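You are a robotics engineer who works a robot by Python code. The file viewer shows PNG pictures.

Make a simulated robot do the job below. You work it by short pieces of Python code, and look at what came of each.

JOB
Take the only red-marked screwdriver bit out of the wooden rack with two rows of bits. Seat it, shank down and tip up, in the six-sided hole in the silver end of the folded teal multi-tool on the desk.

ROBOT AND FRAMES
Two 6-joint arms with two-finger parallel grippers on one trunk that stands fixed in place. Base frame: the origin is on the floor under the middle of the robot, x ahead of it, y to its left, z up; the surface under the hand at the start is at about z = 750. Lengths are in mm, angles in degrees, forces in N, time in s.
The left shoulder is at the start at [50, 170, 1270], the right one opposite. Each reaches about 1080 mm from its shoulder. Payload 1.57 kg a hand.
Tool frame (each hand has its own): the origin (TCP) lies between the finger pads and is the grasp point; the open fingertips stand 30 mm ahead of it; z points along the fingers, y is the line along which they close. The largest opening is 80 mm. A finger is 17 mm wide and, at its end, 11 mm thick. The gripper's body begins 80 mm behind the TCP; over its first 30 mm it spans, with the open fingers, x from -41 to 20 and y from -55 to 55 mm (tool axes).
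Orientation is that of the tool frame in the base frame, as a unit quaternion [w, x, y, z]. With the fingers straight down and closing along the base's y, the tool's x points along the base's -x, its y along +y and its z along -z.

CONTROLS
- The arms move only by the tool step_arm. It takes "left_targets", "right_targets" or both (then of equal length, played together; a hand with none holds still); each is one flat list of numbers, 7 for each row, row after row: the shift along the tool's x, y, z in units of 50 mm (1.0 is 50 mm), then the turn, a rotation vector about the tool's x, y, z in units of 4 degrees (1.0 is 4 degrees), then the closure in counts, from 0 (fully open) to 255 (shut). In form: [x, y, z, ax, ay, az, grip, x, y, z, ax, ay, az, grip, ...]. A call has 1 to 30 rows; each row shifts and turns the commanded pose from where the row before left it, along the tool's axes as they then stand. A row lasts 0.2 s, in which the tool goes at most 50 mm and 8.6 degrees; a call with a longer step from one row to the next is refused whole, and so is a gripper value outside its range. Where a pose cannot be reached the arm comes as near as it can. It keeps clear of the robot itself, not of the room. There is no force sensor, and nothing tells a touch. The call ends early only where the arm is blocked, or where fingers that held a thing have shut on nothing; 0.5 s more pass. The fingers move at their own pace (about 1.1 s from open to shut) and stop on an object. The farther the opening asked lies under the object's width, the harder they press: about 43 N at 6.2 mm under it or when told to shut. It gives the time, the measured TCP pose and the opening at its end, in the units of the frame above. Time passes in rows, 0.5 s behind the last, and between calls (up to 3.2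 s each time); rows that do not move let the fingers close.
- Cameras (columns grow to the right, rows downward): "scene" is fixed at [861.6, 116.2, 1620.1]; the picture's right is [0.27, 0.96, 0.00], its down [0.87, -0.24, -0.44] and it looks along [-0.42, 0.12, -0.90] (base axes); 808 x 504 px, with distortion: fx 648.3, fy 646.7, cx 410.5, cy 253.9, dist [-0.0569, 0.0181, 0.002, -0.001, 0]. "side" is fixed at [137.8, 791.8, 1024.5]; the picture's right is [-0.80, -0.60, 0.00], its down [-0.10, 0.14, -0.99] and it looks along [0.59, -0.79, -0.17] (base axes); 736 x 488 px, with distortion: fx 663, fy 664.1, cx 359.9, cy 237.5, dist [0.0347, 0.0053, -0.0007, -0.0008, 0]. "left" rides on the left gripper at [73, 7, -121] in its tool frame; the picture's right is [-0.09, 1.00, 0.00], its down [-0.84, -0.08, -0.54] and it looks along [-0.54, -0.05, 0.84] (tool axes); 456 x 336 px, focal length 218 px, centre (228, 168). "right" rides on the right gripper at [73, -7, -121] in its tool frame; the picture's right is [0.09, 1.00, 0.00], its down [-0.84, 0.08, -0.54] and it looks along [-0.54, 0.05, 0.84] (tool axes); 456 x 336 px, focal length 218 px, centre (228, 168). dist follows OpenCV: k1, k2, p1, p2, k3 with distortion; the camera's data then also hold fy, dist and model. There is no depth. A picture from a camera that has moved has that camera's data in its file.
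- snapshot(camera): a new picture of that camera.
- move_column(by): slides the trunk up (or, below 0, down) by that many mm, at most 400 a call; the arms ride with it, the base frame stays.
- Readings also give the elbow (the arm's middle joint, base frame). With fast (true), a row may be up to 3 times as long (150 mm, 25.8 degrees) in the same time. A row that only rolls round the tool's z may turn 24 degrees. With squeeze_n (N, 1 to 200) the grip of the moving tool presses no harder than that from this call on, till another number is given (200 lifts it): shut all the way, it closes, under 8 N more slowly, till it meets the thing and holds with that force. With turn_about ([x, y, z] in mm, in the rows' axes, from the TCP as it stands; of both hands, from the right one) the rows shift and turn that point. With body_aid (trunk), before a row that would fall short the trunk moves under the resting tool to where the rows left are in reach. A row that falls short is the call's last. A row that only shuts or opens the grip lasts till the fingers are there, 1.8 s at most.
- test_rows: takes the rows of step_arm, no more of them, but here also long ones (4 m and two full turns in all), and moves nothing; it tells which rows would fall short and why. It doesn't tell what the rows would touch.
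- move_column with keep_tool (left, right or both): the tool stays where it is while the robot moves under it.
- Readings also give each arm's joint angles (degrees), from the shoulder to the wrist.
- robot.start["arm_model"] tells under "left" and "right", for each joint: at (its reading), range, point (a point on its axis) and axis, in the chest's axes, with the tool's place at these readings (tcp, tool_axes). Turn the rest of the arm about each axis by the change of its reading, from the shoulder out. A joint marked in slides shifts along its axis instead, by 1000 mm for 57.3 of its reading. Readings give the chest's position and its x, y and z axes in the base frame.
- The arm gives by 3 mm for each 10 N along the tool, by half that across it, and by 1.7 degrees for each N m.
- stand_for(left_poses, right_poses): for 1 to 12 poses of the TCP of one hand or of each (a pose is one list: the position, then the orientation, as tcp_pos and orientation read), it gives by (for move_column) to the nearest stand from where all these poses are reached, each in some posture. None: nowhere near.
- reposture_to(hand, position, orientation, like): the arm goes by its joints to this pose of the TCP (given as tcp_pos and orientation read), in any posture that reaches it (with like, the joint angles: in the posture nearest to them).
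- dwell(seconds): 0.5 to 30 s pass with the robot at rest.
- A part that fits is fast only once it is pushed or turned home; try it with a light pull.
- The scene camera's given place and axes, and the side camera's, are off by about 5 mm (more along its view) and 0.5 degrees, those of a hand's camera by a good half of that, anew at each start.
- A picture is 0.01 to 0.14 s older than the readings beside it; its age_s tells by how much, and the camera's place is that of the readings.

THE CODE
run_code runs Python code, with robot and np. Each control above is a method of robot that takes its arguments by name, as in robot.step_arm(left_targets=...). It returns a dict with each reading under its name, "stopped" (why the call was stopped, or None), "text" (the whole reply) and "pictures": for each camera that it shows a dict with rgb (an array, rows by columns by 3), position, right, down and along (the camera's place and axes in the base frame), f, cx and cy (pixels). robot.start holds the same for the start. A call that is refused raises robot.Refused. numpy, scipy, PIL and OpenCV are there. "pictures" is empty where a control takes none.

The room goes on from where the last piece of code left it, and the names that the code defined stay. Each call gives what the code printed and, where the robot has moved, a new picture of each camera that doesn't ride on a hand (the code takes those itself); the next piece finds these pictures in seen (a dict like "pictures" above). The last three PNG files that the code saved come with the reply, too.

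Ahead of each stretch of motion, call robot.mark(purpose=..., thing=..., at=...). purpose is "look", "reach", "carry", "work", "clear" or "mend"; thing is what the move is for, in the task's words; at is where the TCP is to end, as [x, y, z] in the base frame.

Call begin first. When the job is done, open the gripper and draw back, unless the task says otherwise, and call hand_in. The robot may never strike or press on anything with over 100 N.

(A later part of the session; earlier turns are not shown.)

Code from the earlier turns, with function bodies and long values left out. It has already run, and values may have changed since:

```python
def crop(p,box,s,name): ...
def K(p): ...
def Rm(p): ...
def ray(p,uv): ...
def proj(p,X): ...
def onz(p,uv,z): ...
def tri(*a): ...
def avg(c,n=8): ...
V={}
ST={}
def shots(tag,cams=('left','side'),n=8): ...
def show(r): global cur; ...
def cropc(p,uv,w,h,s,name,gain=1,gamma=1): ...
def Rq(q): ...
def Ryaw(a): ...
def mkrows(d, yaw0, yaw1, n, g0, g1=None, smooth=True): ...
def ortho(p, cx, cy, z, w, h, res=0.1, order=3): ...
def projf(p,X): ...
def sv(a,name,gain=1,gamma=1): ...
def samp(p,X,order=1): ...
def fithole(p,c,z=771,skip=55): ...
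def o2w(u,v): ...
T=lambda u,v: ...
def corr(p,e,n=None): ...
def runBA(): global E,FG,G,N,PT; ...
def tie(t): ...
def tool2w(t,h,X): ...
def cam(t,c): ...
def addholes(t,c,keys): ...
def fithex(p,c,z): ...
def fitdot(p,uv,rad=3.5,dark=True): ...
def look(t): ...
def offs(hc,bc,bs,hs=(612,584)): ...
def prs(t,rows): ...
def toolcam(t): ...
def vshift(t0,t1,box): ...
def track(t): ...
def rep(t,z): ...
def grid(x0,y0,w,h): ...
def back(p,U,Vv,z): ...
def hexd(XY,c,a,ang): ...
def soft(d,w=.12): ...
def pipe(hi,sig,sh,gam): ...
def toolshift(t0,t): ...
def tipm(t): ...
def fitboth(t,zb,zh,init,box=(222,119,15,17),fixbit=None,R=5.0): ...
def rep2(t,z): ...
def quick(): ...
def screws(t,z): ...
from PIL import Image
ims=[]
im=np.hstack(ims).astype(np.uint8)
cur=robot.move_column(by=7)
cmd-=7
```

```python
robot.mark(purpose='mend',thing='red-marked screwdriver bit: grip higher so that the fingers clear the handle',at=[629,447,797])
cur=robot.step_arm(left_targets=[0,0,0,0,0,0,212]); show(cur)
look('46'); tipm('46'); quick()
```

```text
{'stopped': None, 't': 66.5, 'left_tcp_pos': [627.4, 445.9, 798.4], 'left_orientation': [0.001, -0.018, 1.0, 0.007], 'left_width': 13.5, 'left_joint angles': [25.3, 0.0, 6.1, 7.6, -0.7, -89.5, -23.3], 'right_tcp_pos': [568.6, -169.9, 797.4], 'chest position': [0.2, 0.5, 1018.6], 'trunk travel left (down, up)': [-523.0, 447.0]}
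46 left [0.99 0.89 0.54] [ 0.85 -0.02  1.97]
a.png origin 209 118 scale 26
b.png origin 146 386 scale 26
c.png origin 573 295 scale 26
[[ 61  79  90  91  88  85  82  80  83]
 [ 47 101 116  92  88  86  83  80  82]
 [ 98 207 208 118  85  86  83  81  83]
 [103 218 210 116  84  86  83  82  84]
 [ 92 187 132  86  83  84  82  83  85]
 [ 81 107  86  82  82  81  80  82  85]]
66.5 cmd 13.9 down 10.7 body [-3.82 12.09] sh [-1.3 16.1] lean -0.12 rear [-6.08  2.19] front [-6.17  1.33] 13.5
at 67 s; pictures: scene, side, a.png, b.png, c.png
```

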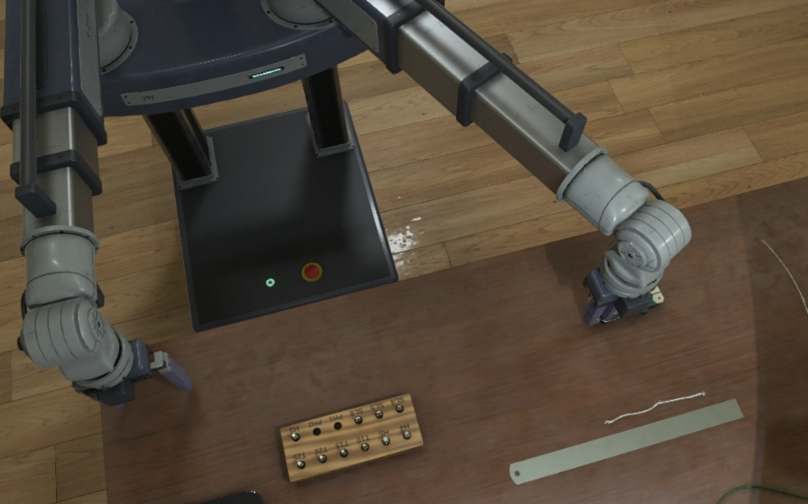

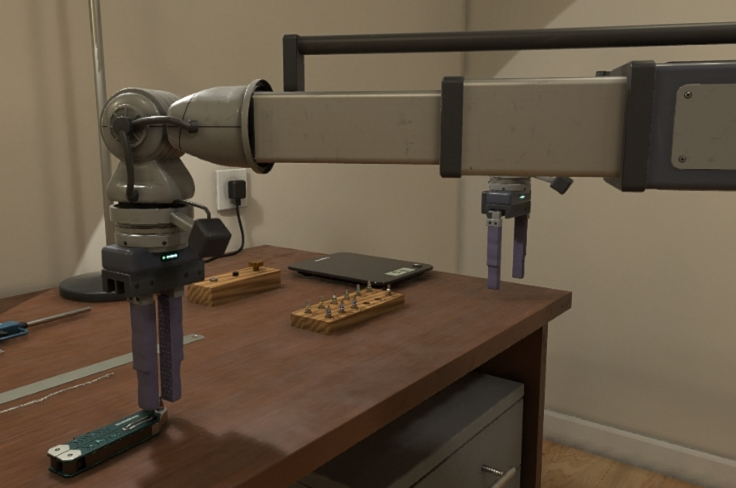

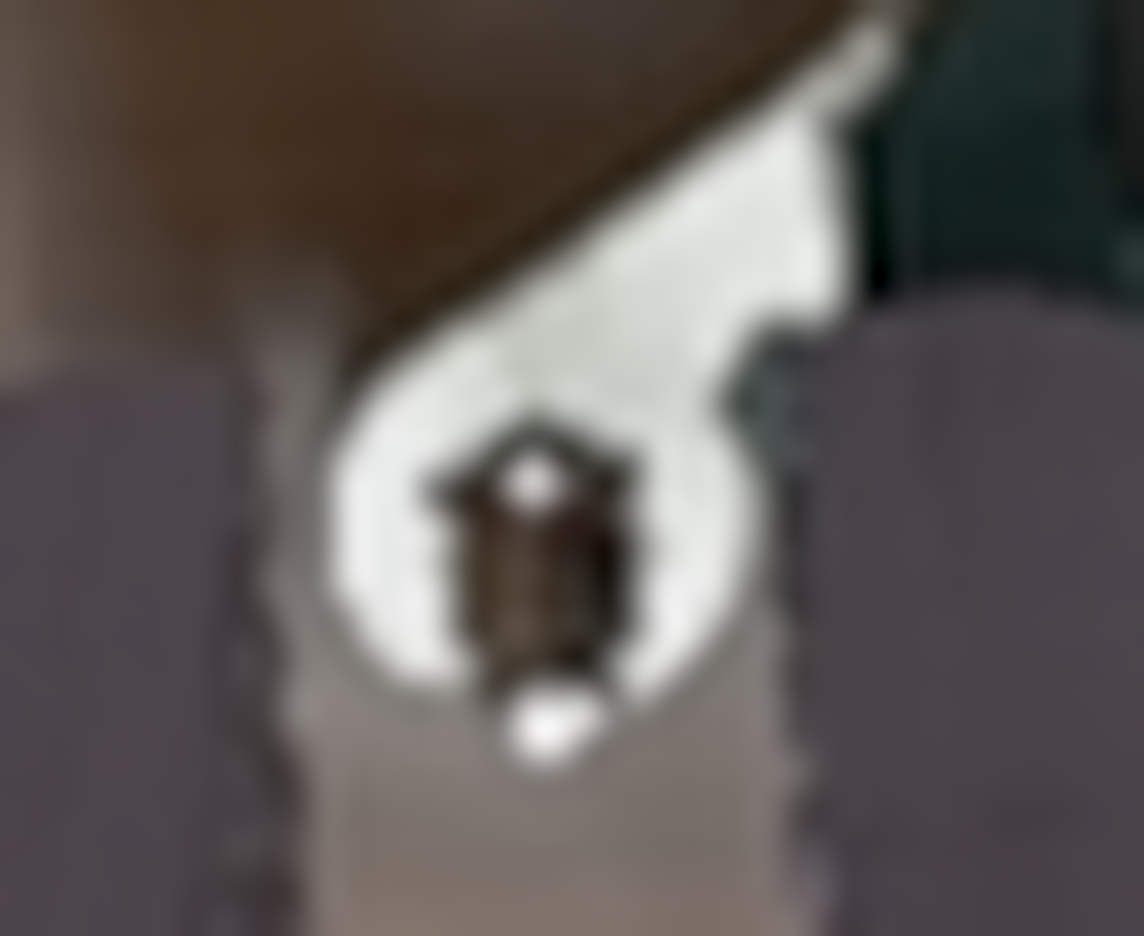

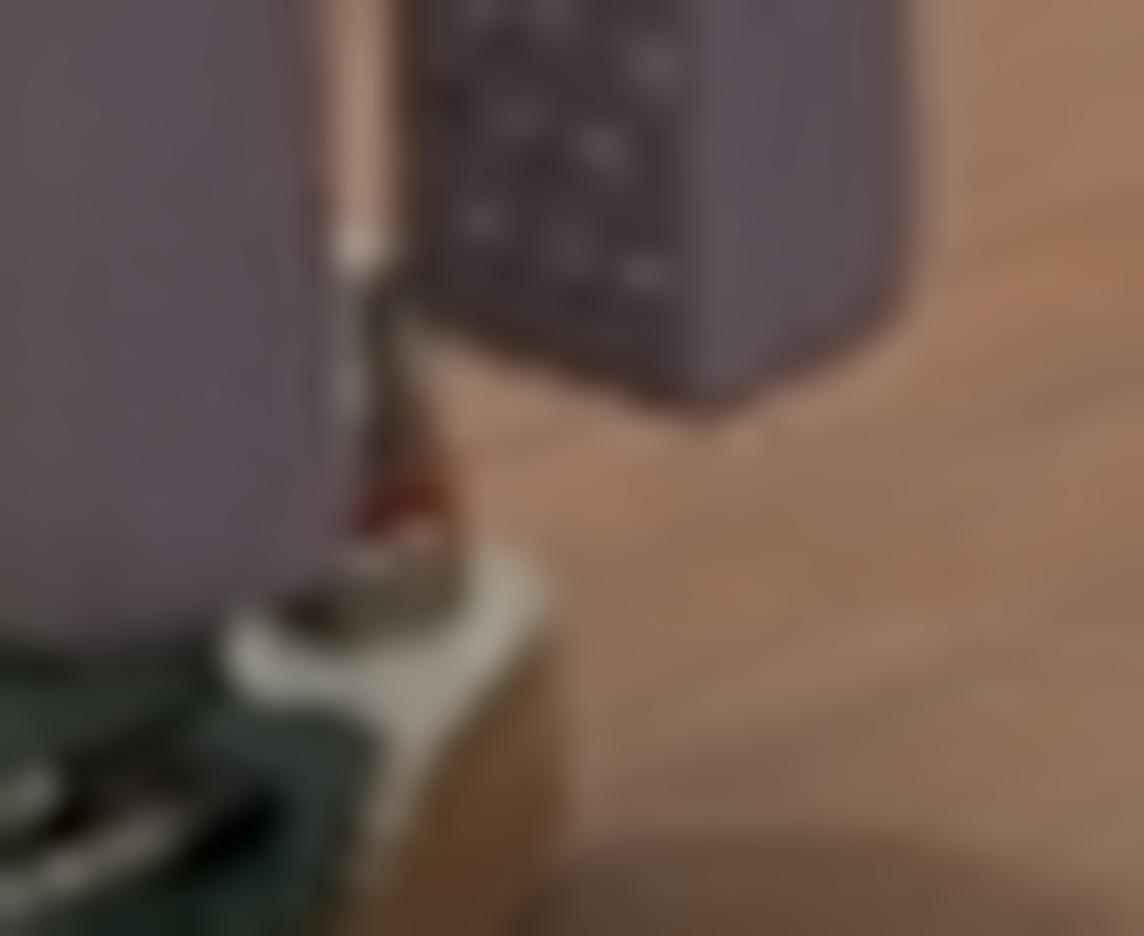

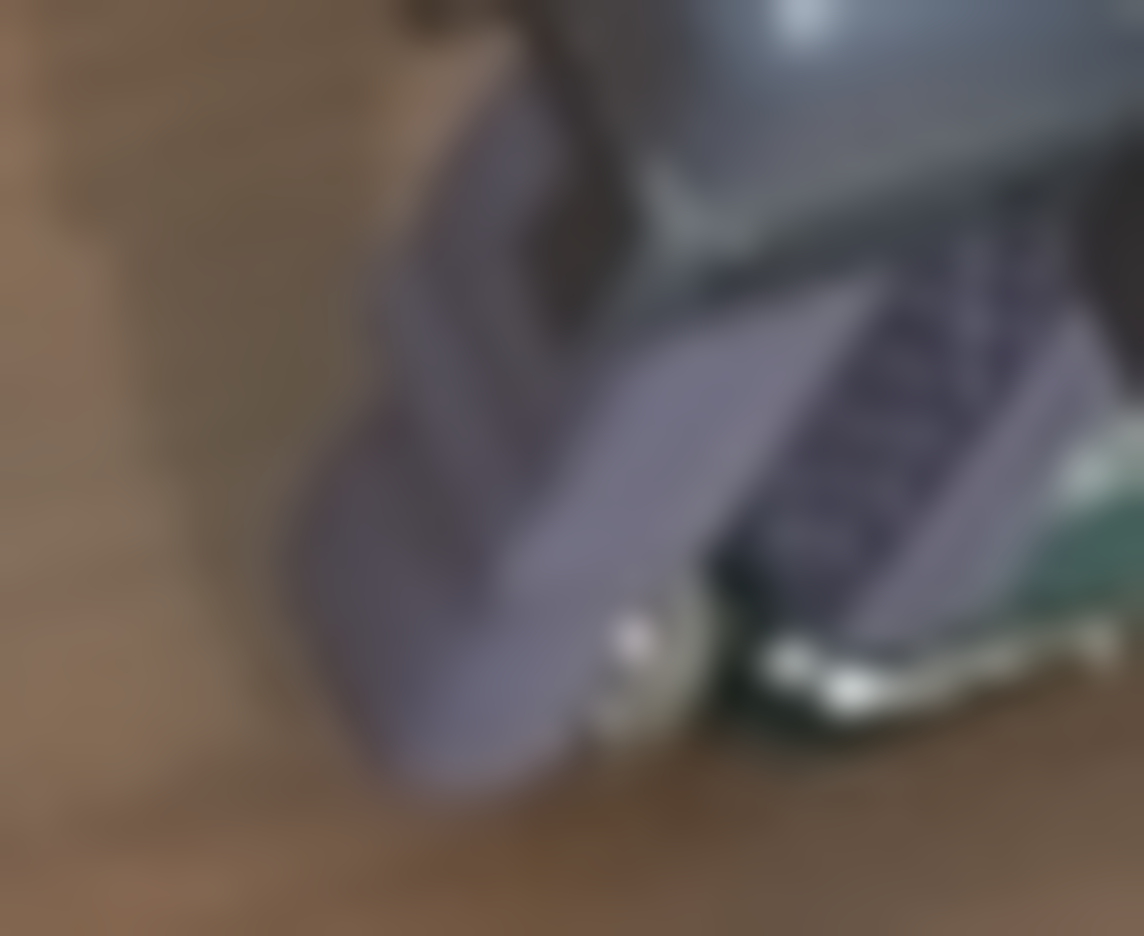

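```python
cur=robot.move_column(by=-1.6); cmd+=1.6
cur=robot.step_arm(left_targets=[0,0,0,0,0,0,255],squeeze_n=35); show(cur)
quick(); look('47'); tipm('47')
robot.mark(purpose='work',thing='press the red-marked screwdriver bit home',at=[628,446,792])
cur=robot.move_column(by=-5); cmd+=5
dn,t_,lean=quick(); print(cur['stopped'],cur['left_tcp_pos'],cur['chest position'])
look('48'); tipm('48')
```

```text
{'stopped': None, 't': 68.4, 'left_tcp_pos': [627.9, 446.1, 795.5], 'left_orientation': [0.0, -0.018, 1.0, 0.006], 'left_width': 4.8, 'left_joint angles': [25.3, 0.0, 6.1, 7.6, -0.6, -89.7, -23.3], 'right_tcp_pos': [569.7, -171.5, 794.9], 'chest position': [-0.6, -0.5, 1016.6], 'trunk travel left (down, up)': [-522.0, 448.0]}
68.4 cmd 15.5 down 12.71 body [-4.53 14.36] sh [-1.33 18.98] lean 0.06 rear [-6.08  2.2 ] front [-6.21  1.3 ] 4.8
47 left [1.73 0.86 1.32] [0.74 0.04 1.95]
a.png origin 209 118 scale 26
b.png origin 146 386 scale 26
c.png origin 573 295 scale 26
[[ 13  34  86 116  93  88  88  84  76]
 [ 18  76 173 204 138  90  85  85  81]
 [ 24 102 216 232 198 112  83  83  80]
 [ 26  99 208 210 136  86  83  82  82]
 [ 29  48 102 113  86  83  83  82  82]
 [ 29  40  66  75  85  85  77  75  78]]
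69.5 cmd 20.5 down 13.87 body [-2.15 15.67] sh [ 3.54 22.32] lean 5.17 rear [-6.1   2.23] front [-6.15  1.33] 4.8
the arm was blocked; the commanded pose is now the measured one [627.6, 446.3, 795.4] [-2.5, -0.9, 1012.3]
48 left [ 1.74  0.86 -0.85] [ 1.09 -0.57  1.98]
a.png origin 209 118 scale 26
b.png origin 146 386 scale 26
c.png origin 573 295 scale 26
[[ 15  26  64 110  95  91  92  86  77]
 [ 16  44 128 198 140  92  89  87  84]
 [ 21  99 212 234 212 119  84  85  83]
 [ 23 101 213 224 210 118  83  84  82]
 [ 26  75 152 126 114  89  83  84  83]
 [ 27  77 145  95  83  77  70  75  76]]
at 69 s; pictures: scene, side, a.png, b.png, c.png
```

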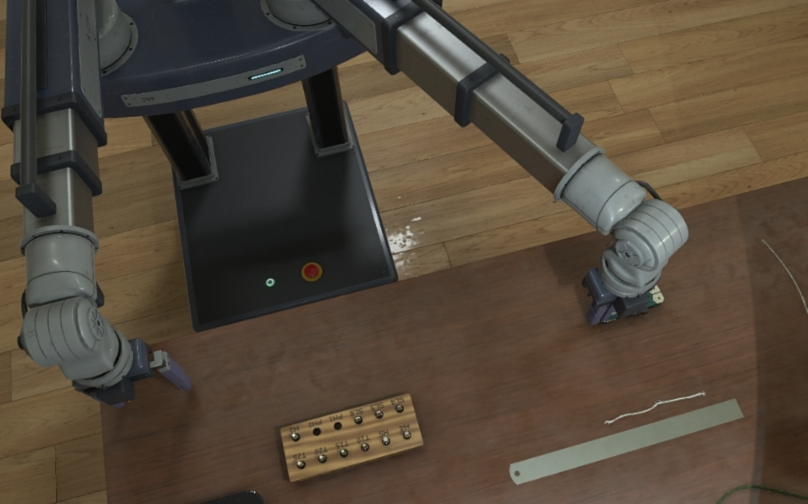

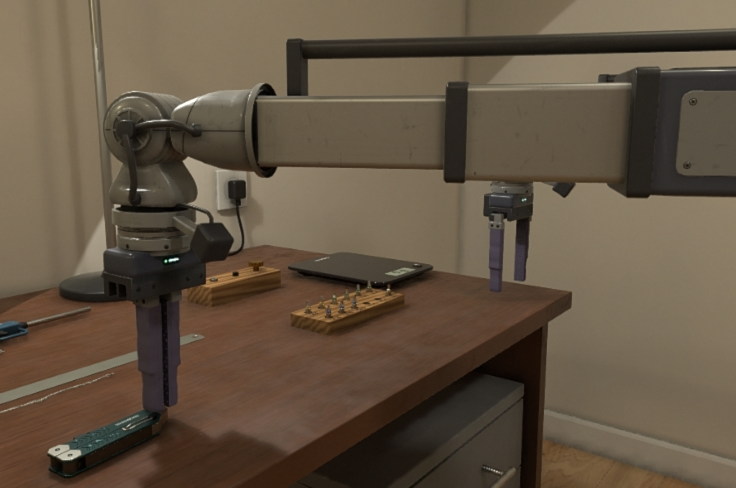

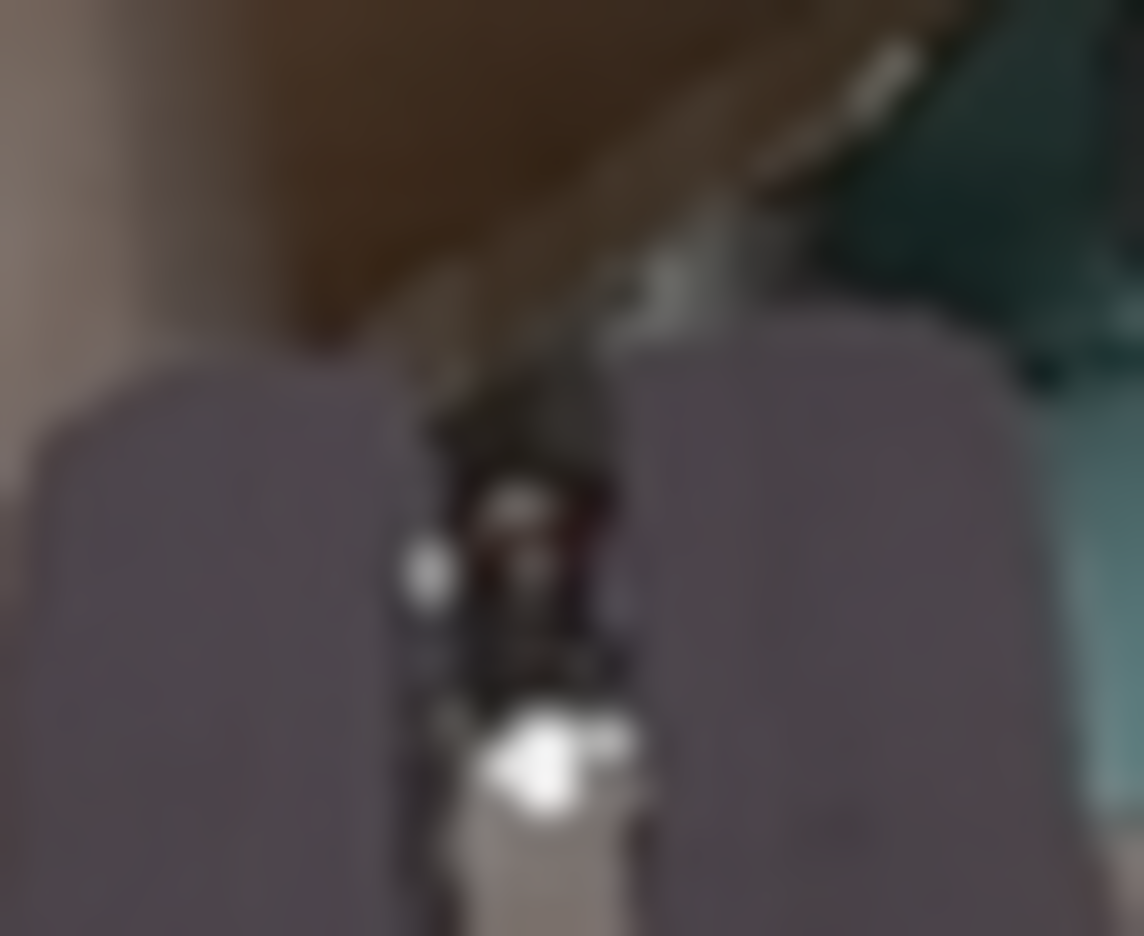

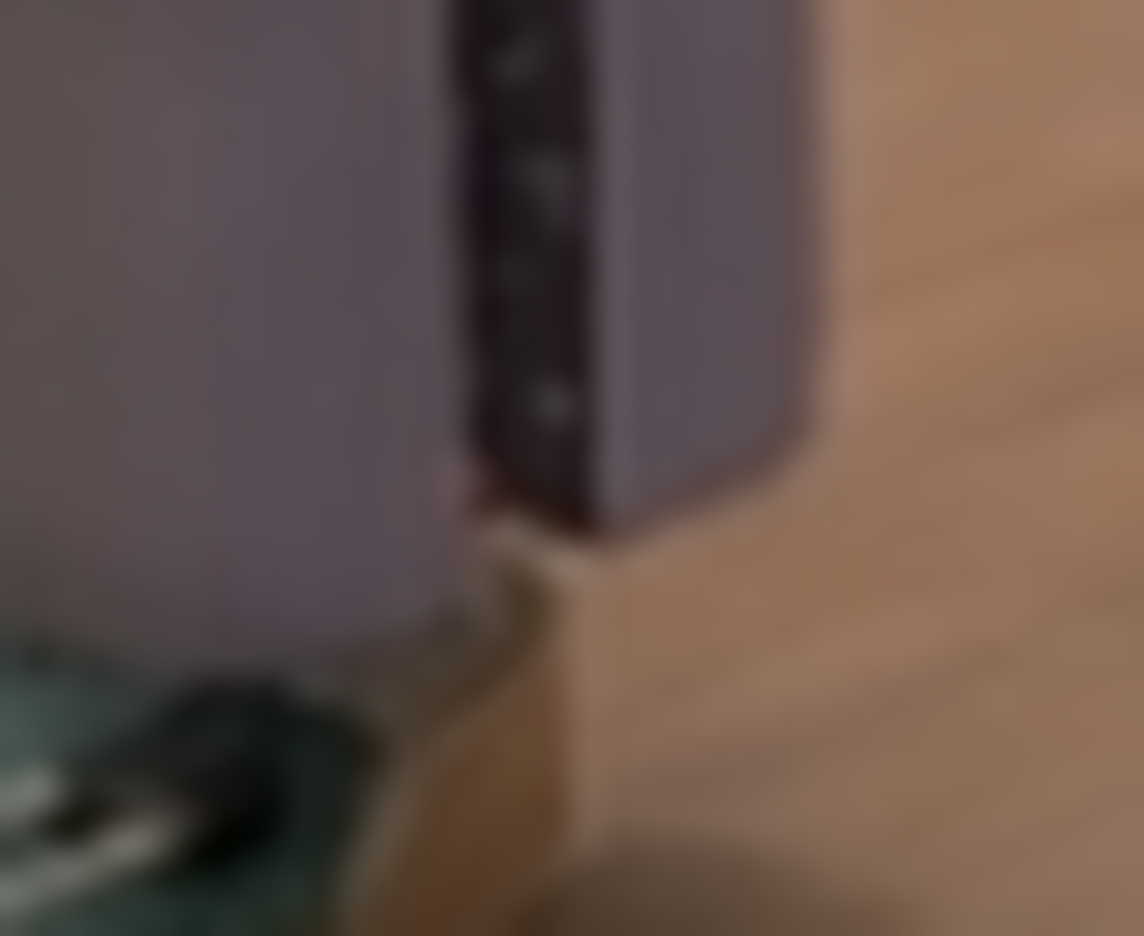

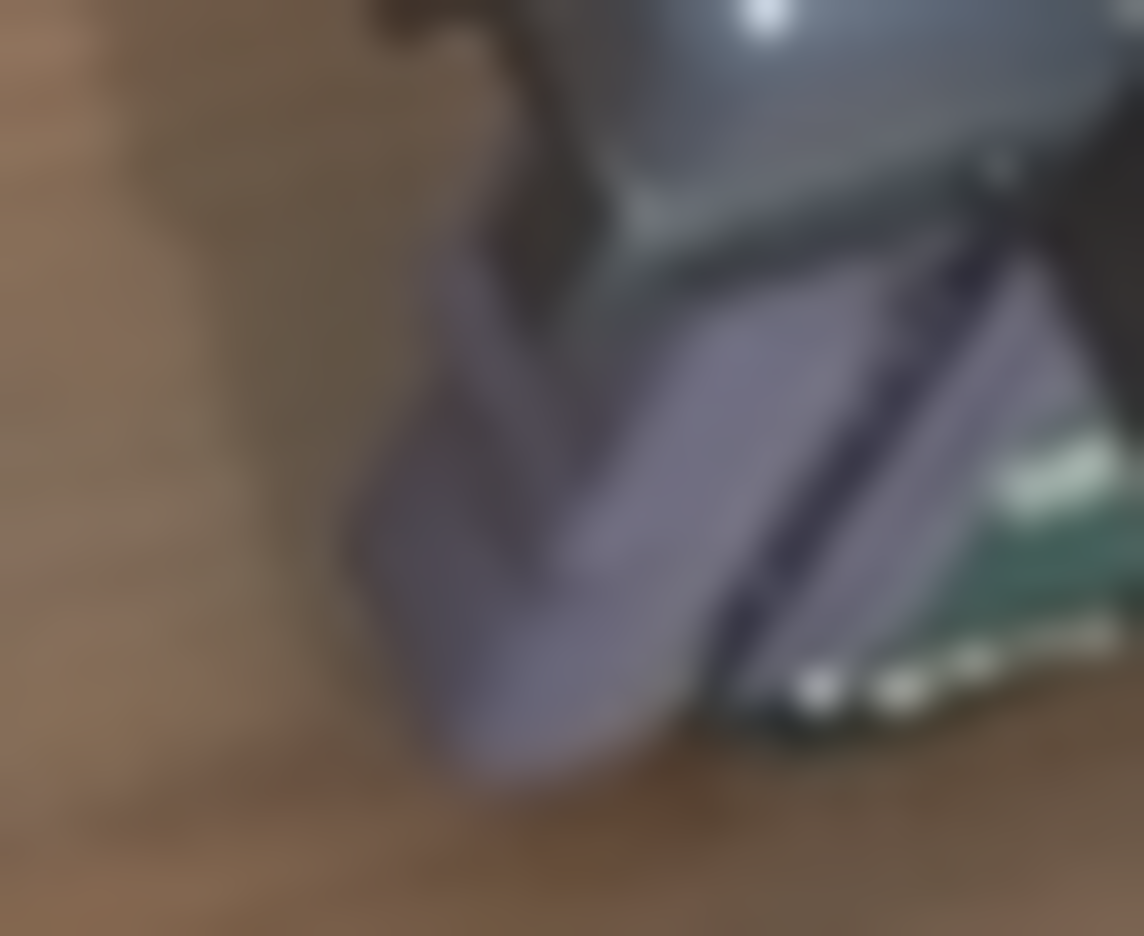

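```python
robot.mark(purpose='work',thing='light pull on the red-marked screwdriver bit',at=[629,447,798])
cur=robot.move_column(by=6.5); cmd-=6.5
dn,t_,lean=quick(); print(cur['stopped'],cur['left_tcp_pos'],cur['chest position'])
look('49'); tipm('49'); toolshift('48','49')
```

```text
70.3 cmd 14.0 down 11.56 body [-6.28 13.06] sh [-1.59 16.86] lean -0.36 rear [-7.73  2.9 ] front [-8.51  1.41] 4.8
None [629.2, 447.8, 798.1] [0.9, -0.1, 1018.4]
49 left [1.93 0.69 0.02] [ 0.97 -0.43  2.08]
a.png origin 209 118 scale 26
b.png origin 146 386 scale 26
c.png origin 573 295 scale 26
[[ 15  15  55 105  84  78  82  81  76]
 [ 15  43 127 195 133  81  81  83  82]
 [ 22  98 208 232 209 111  78  82  81]
 [ 19  96 203 221 207 112  79  82  80]
 [ 16  43  97 112 109  80  78  80  80]
 [ 27  36  56  67  73  69  66  67  72]]
front (array([-2.34, -0.02]), 0.974) mid (array([-2.22,  0.15]), 0.942) rear (array([-1.6 ,  0.66]), 0.985)
at 70 s; pictures: scene, side, a.png, b.png, c.png
```

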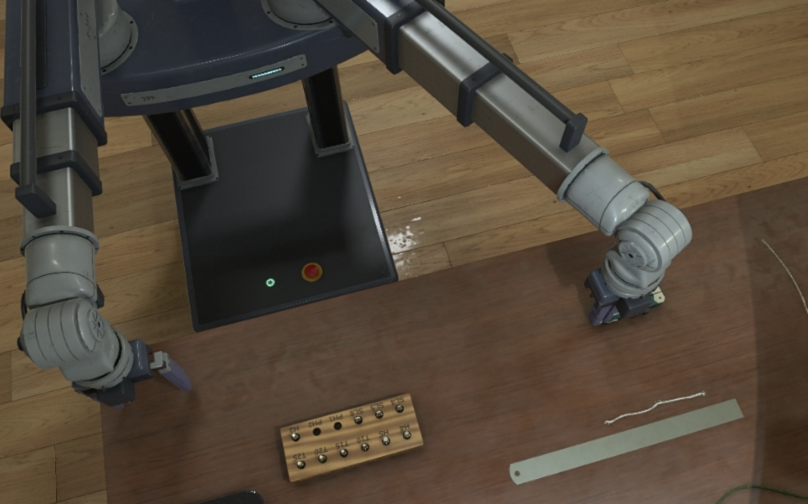

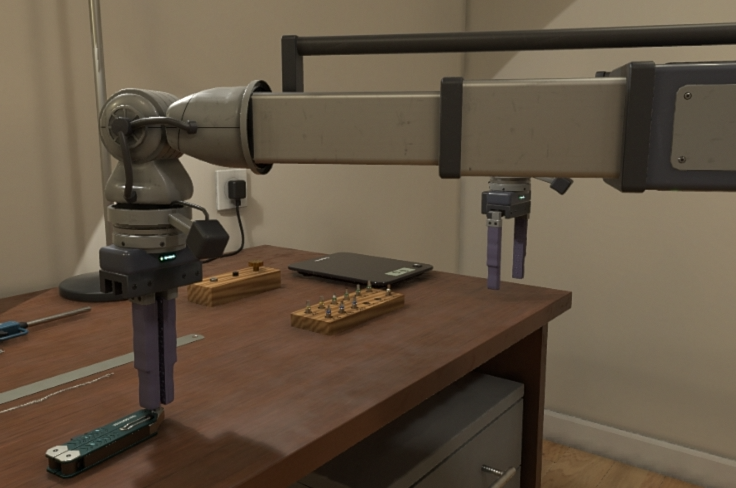

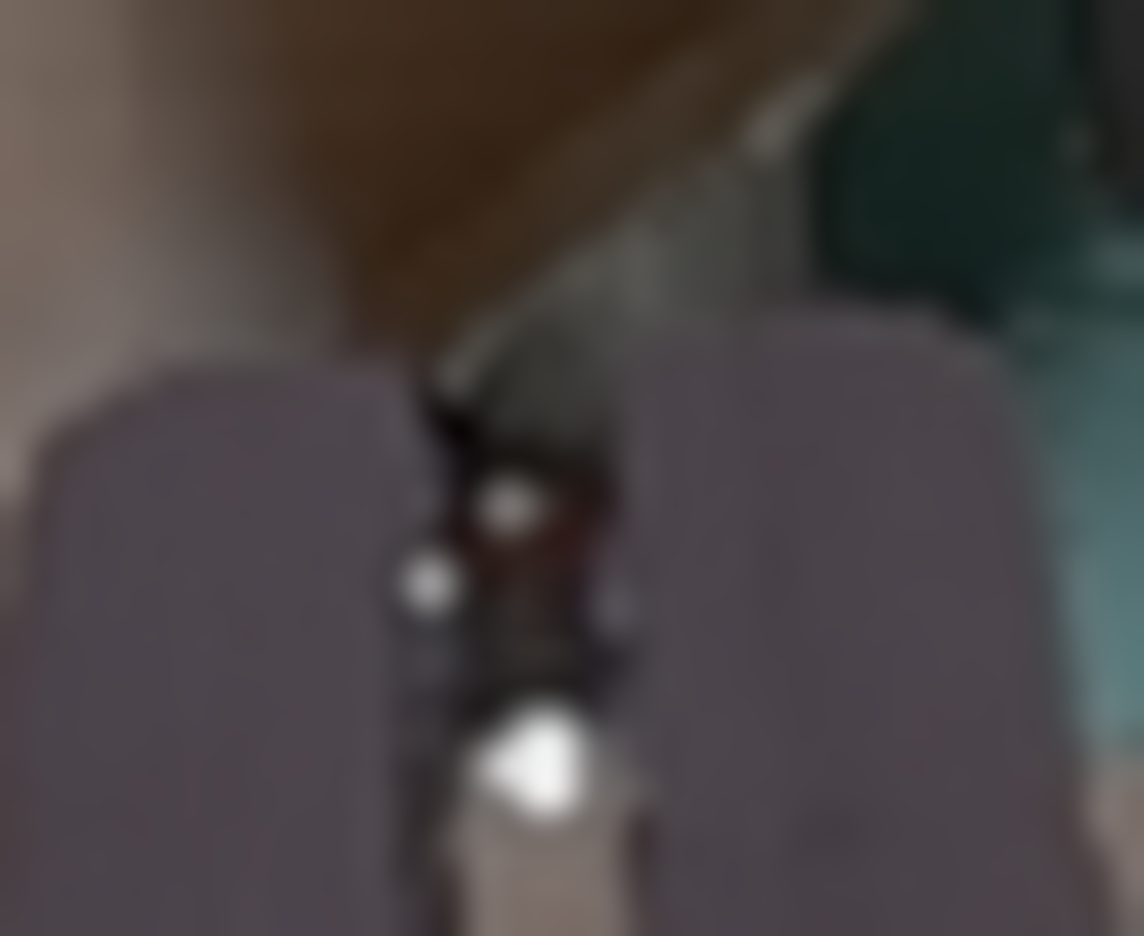

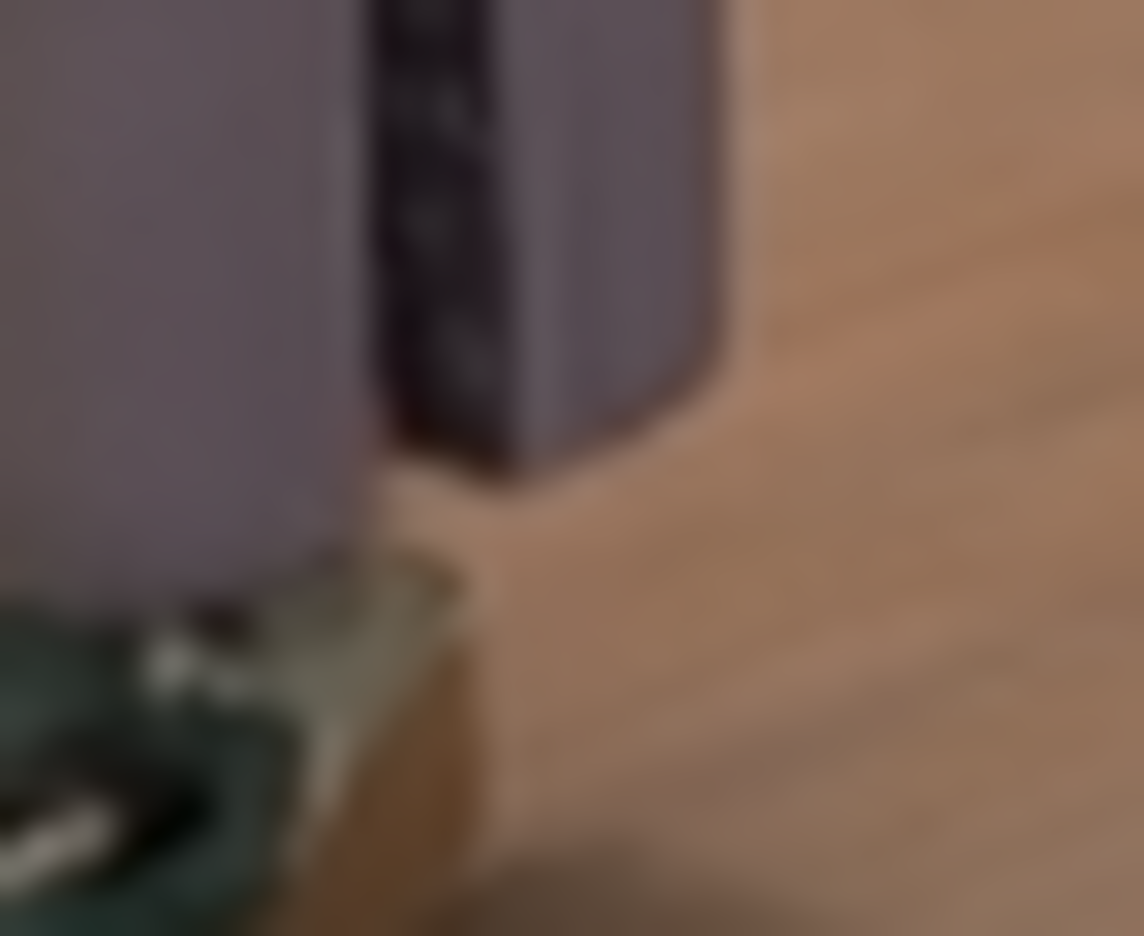

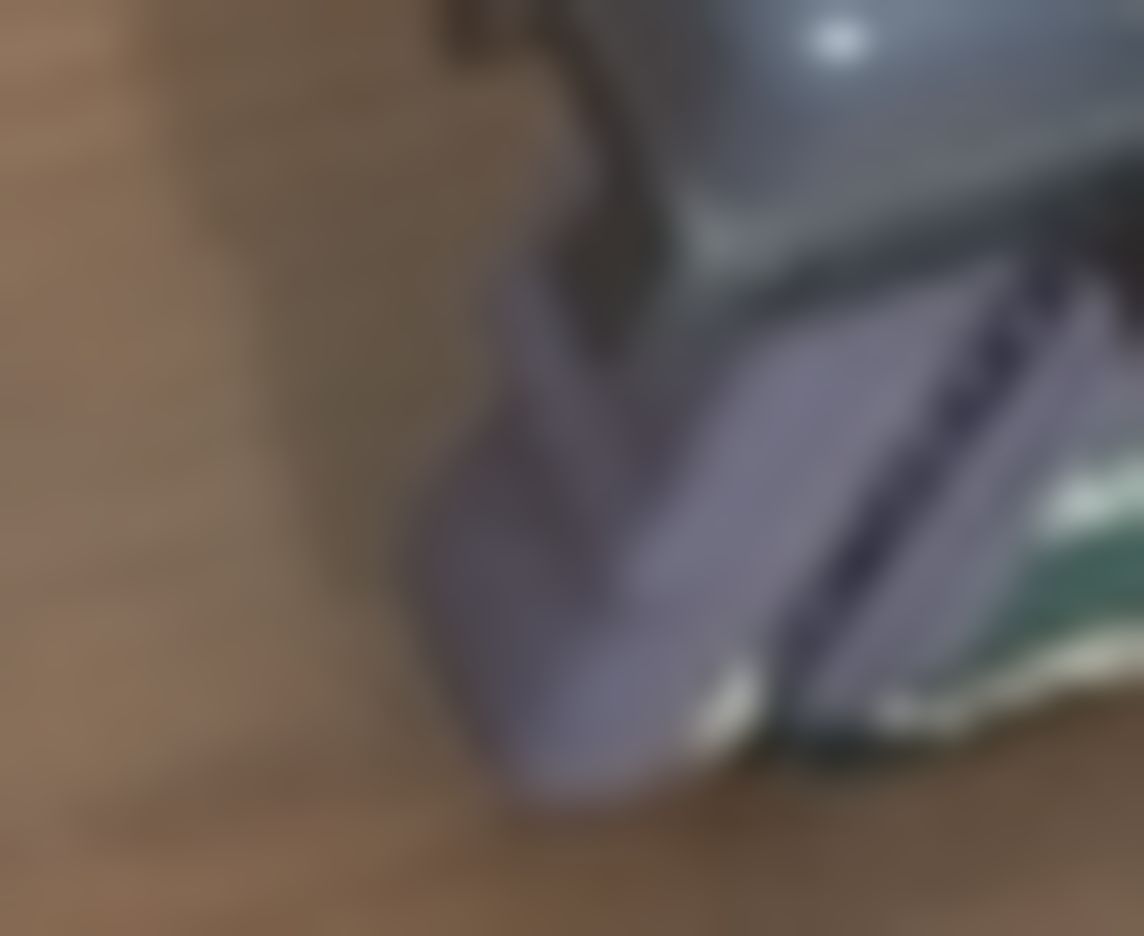

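```python
robot.mark(purpose='work',thing='press the red-marked screwdriver bit home',at=[629,448,795])
cur=robot.move_column(by=-3.2); cmd+=3.2
dn,t_,lean=quick(); print(cur['stopped'],cur['left_tcp_pos'])
robot.mark(purpose='clear',thing='red-marked screwdriver bit',at=[629,448,895])
cur=robot.step_arm(left_targets=[0,0,0,0,0,0,190]); show(cur)
look('50'); quick()
```

```text
70.8 cmd 17.2 down 12.93 body [-6.57 14.61] sh [-1.31 19.09] lean 0.08 rear [-7.7   2.89] front [-8.3   1.36] 4.8
None [629.4, 448.1, 795.1]
{'stopped': None, 't': 71.6, 'left_tcp_pos': [628.9, 447.3, 794.2], 'left_orientation': [0.003, -0.017, 1.0, 0.008], 'left_width': 20.4, 'left_joint angles': [25.4, 0.0, 6.1, 7.6, -0.6, -89.3, -23.4], 'right_tcp_pos': [570.0, -169.4, 795.2], 'chest position': [0.3, 1.0, 1015.6], 'trunk travel left (down, up)': [-521.0, 449.0]}
50 left [ 1.34  0.17 -1.18] [ 0.85 -0.43  1.97]
a.png origin 209 118 scale 26
b.png origin 146 386 scale 26
c.png origin 573 295 scale 26
71.6 cmd 17.2 down 13.69 body [-5.66 15.47] sh [-1.33 20.24] lean 0.15 rear [-7.49  2.8 ] front [-8.1   1.27] 20.4
at 72 s; pictures: scene, side, a.png, b.png, c.png
```

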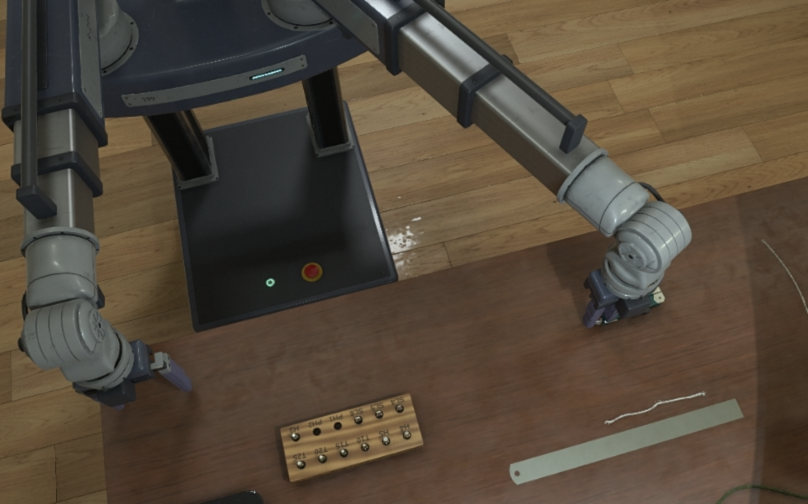

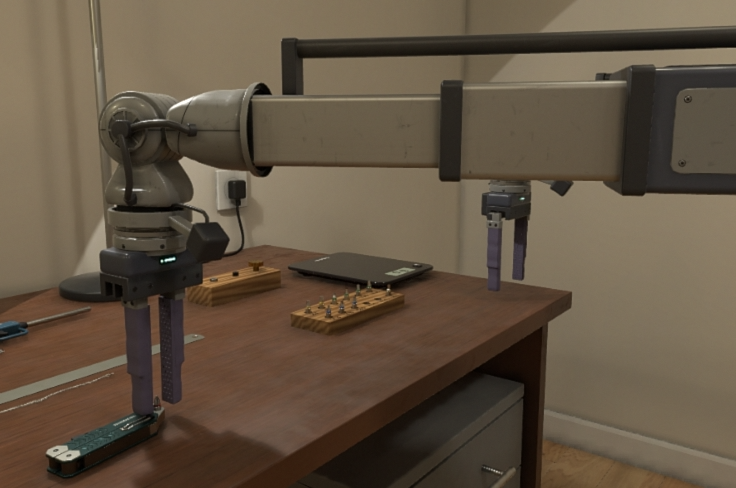

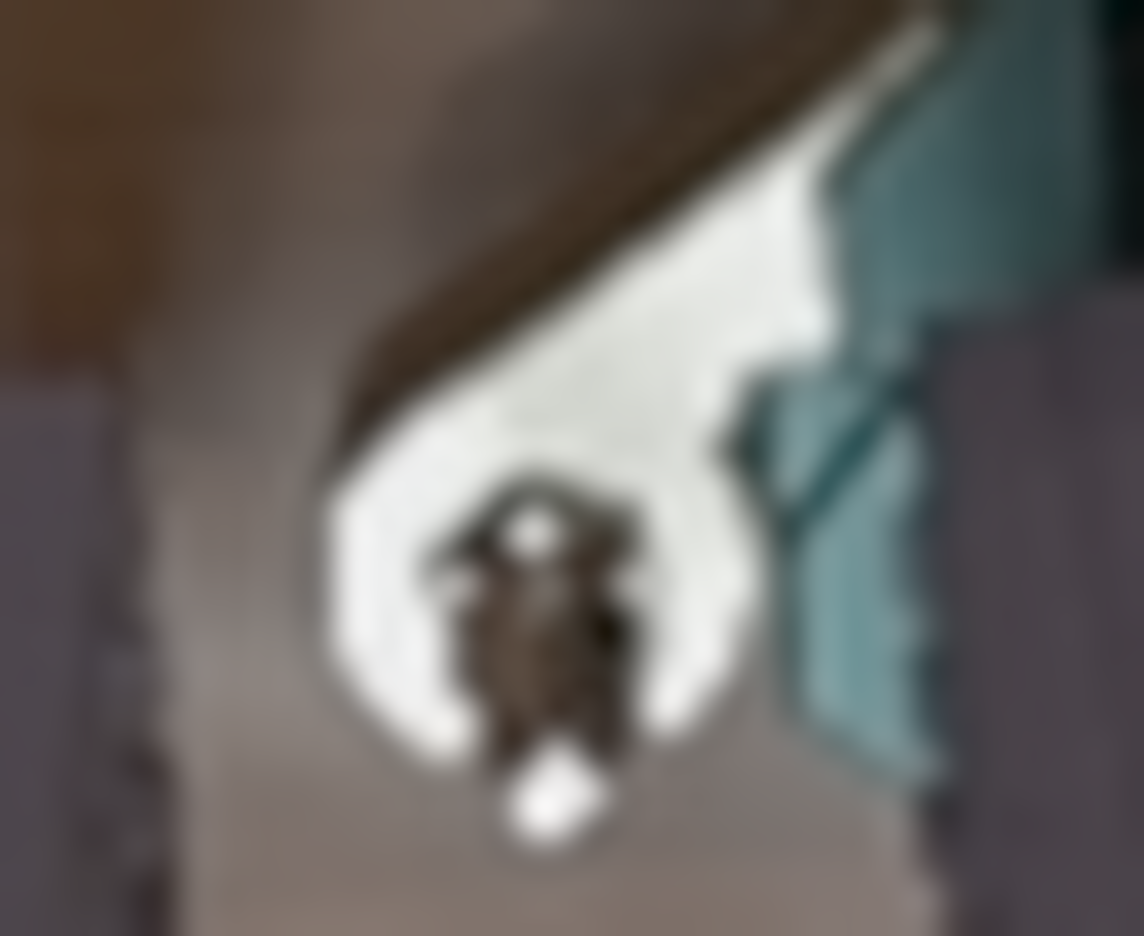

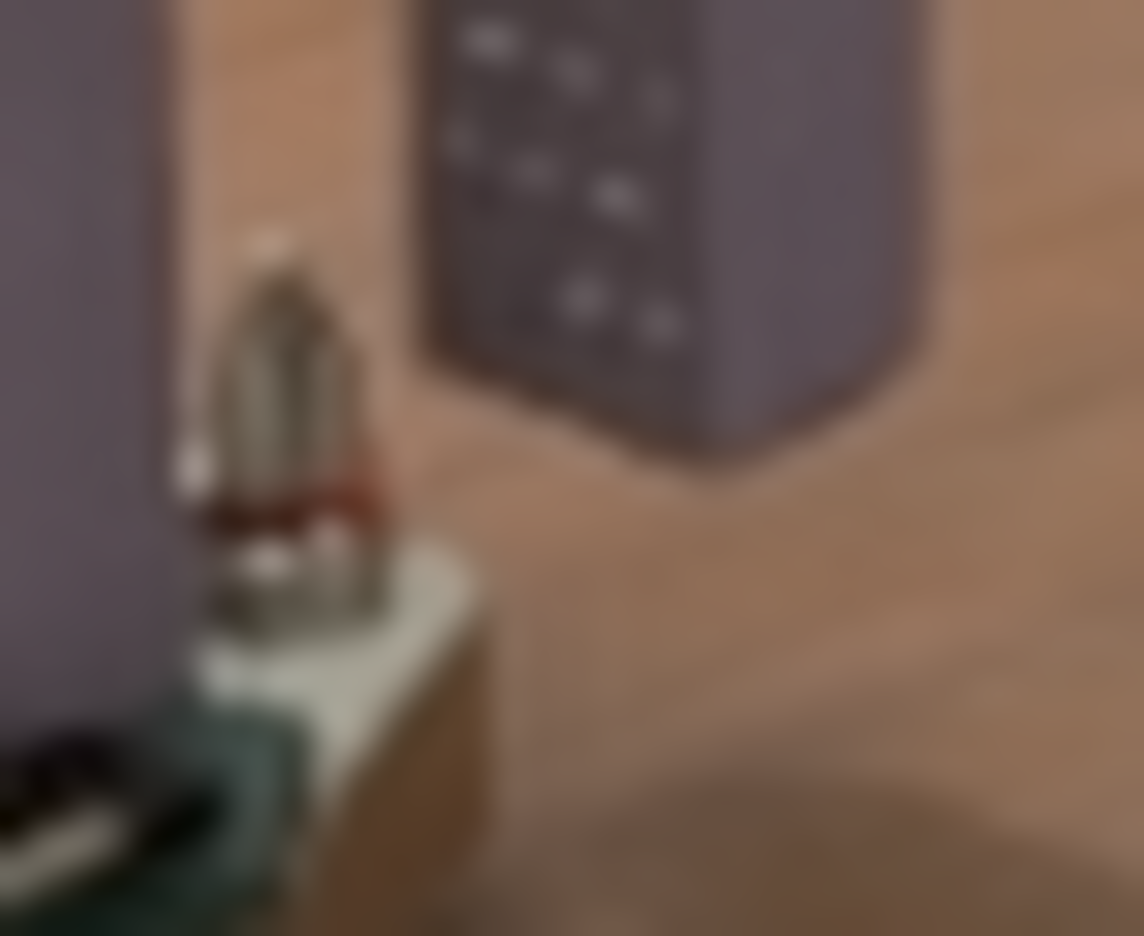

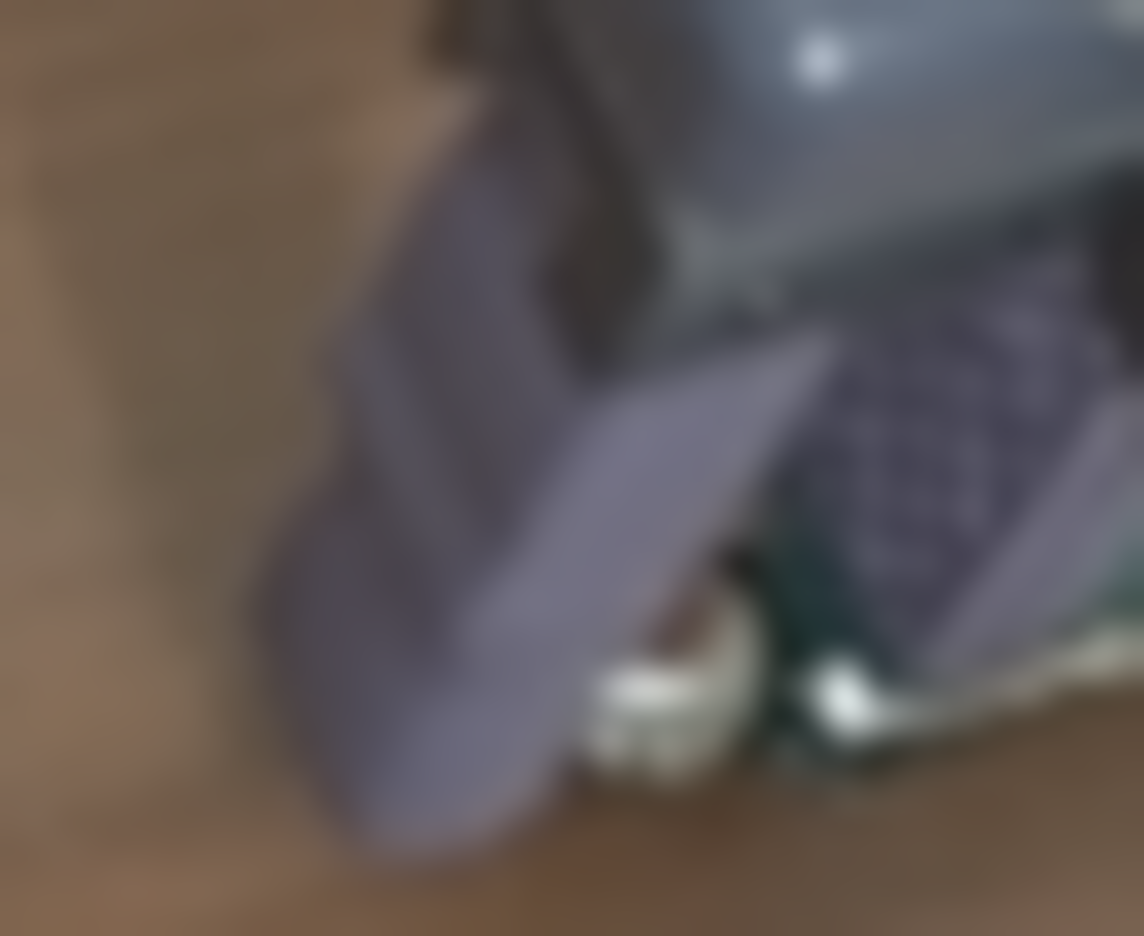

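```python
cur=robot.move_column(by=100); show(cur)
cur=robot.step_arm(left_targets=[0,0,0,0,0,0,0]); show(cur)
shots('51',('left','side','scene'),10)
cropc(V['51']['side'],(110,432),150,100,8,'a.png',1.3,.8)
Image.fromarray(V['51']['left']['rgb'].astype(np.uint8)).resize((1368,1008),Image.LANCZOS).save('b.png')
a=robot.start['pictures']['side']['rgb'][230:488,0:480]; b=V['51']['side']['rgb'][230:488,0:480]
Image.fromarray(np.vstack([a,b]).astype(np.uint8)).resize((1200,1290),Image.LANCZOS).save('c.png')
```

```text
{'stopped': None, 't': 73.4, 'left_tcp_pos': [628.3, 446.6, 894.6], 'left_orientation': [0.003, -0.017, 1.0, 0.008], 'left_width': 20.4, 'left_joint angles': [25.4, 0.0, 6.1, 7.6, -0.6, -89.3, -23.4], 'right_tcp_pos': [570.5, -170.7, 894.6], 'chest position': [0.2, 1.9, 1115.1], 'trunk travel left (down, up)': [-621.0, 349.0]}
{'stopped': None, 't': 74.8, 'left_tcp_pos': [628.1, 447.0, 895.0], 'left_orientation': [0.003, -0.017, 1.0, 0.007], 'left_width': 80.1, 'left_joint angles': [25.4, 0.0, 6.1, 7.6, -0.6, -89.4, -23.4], 'right_tcp_pos': [570.4, -170.8, 894.9], 'chest position': [0.2, 1.9, 1115.4], 'trunk travel left (down, up)': [-621.0, 349.0]}
a.png origin 35 382 scale 8
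at 75 s; pictures: scene, side, a.png, b.png, c.png
```

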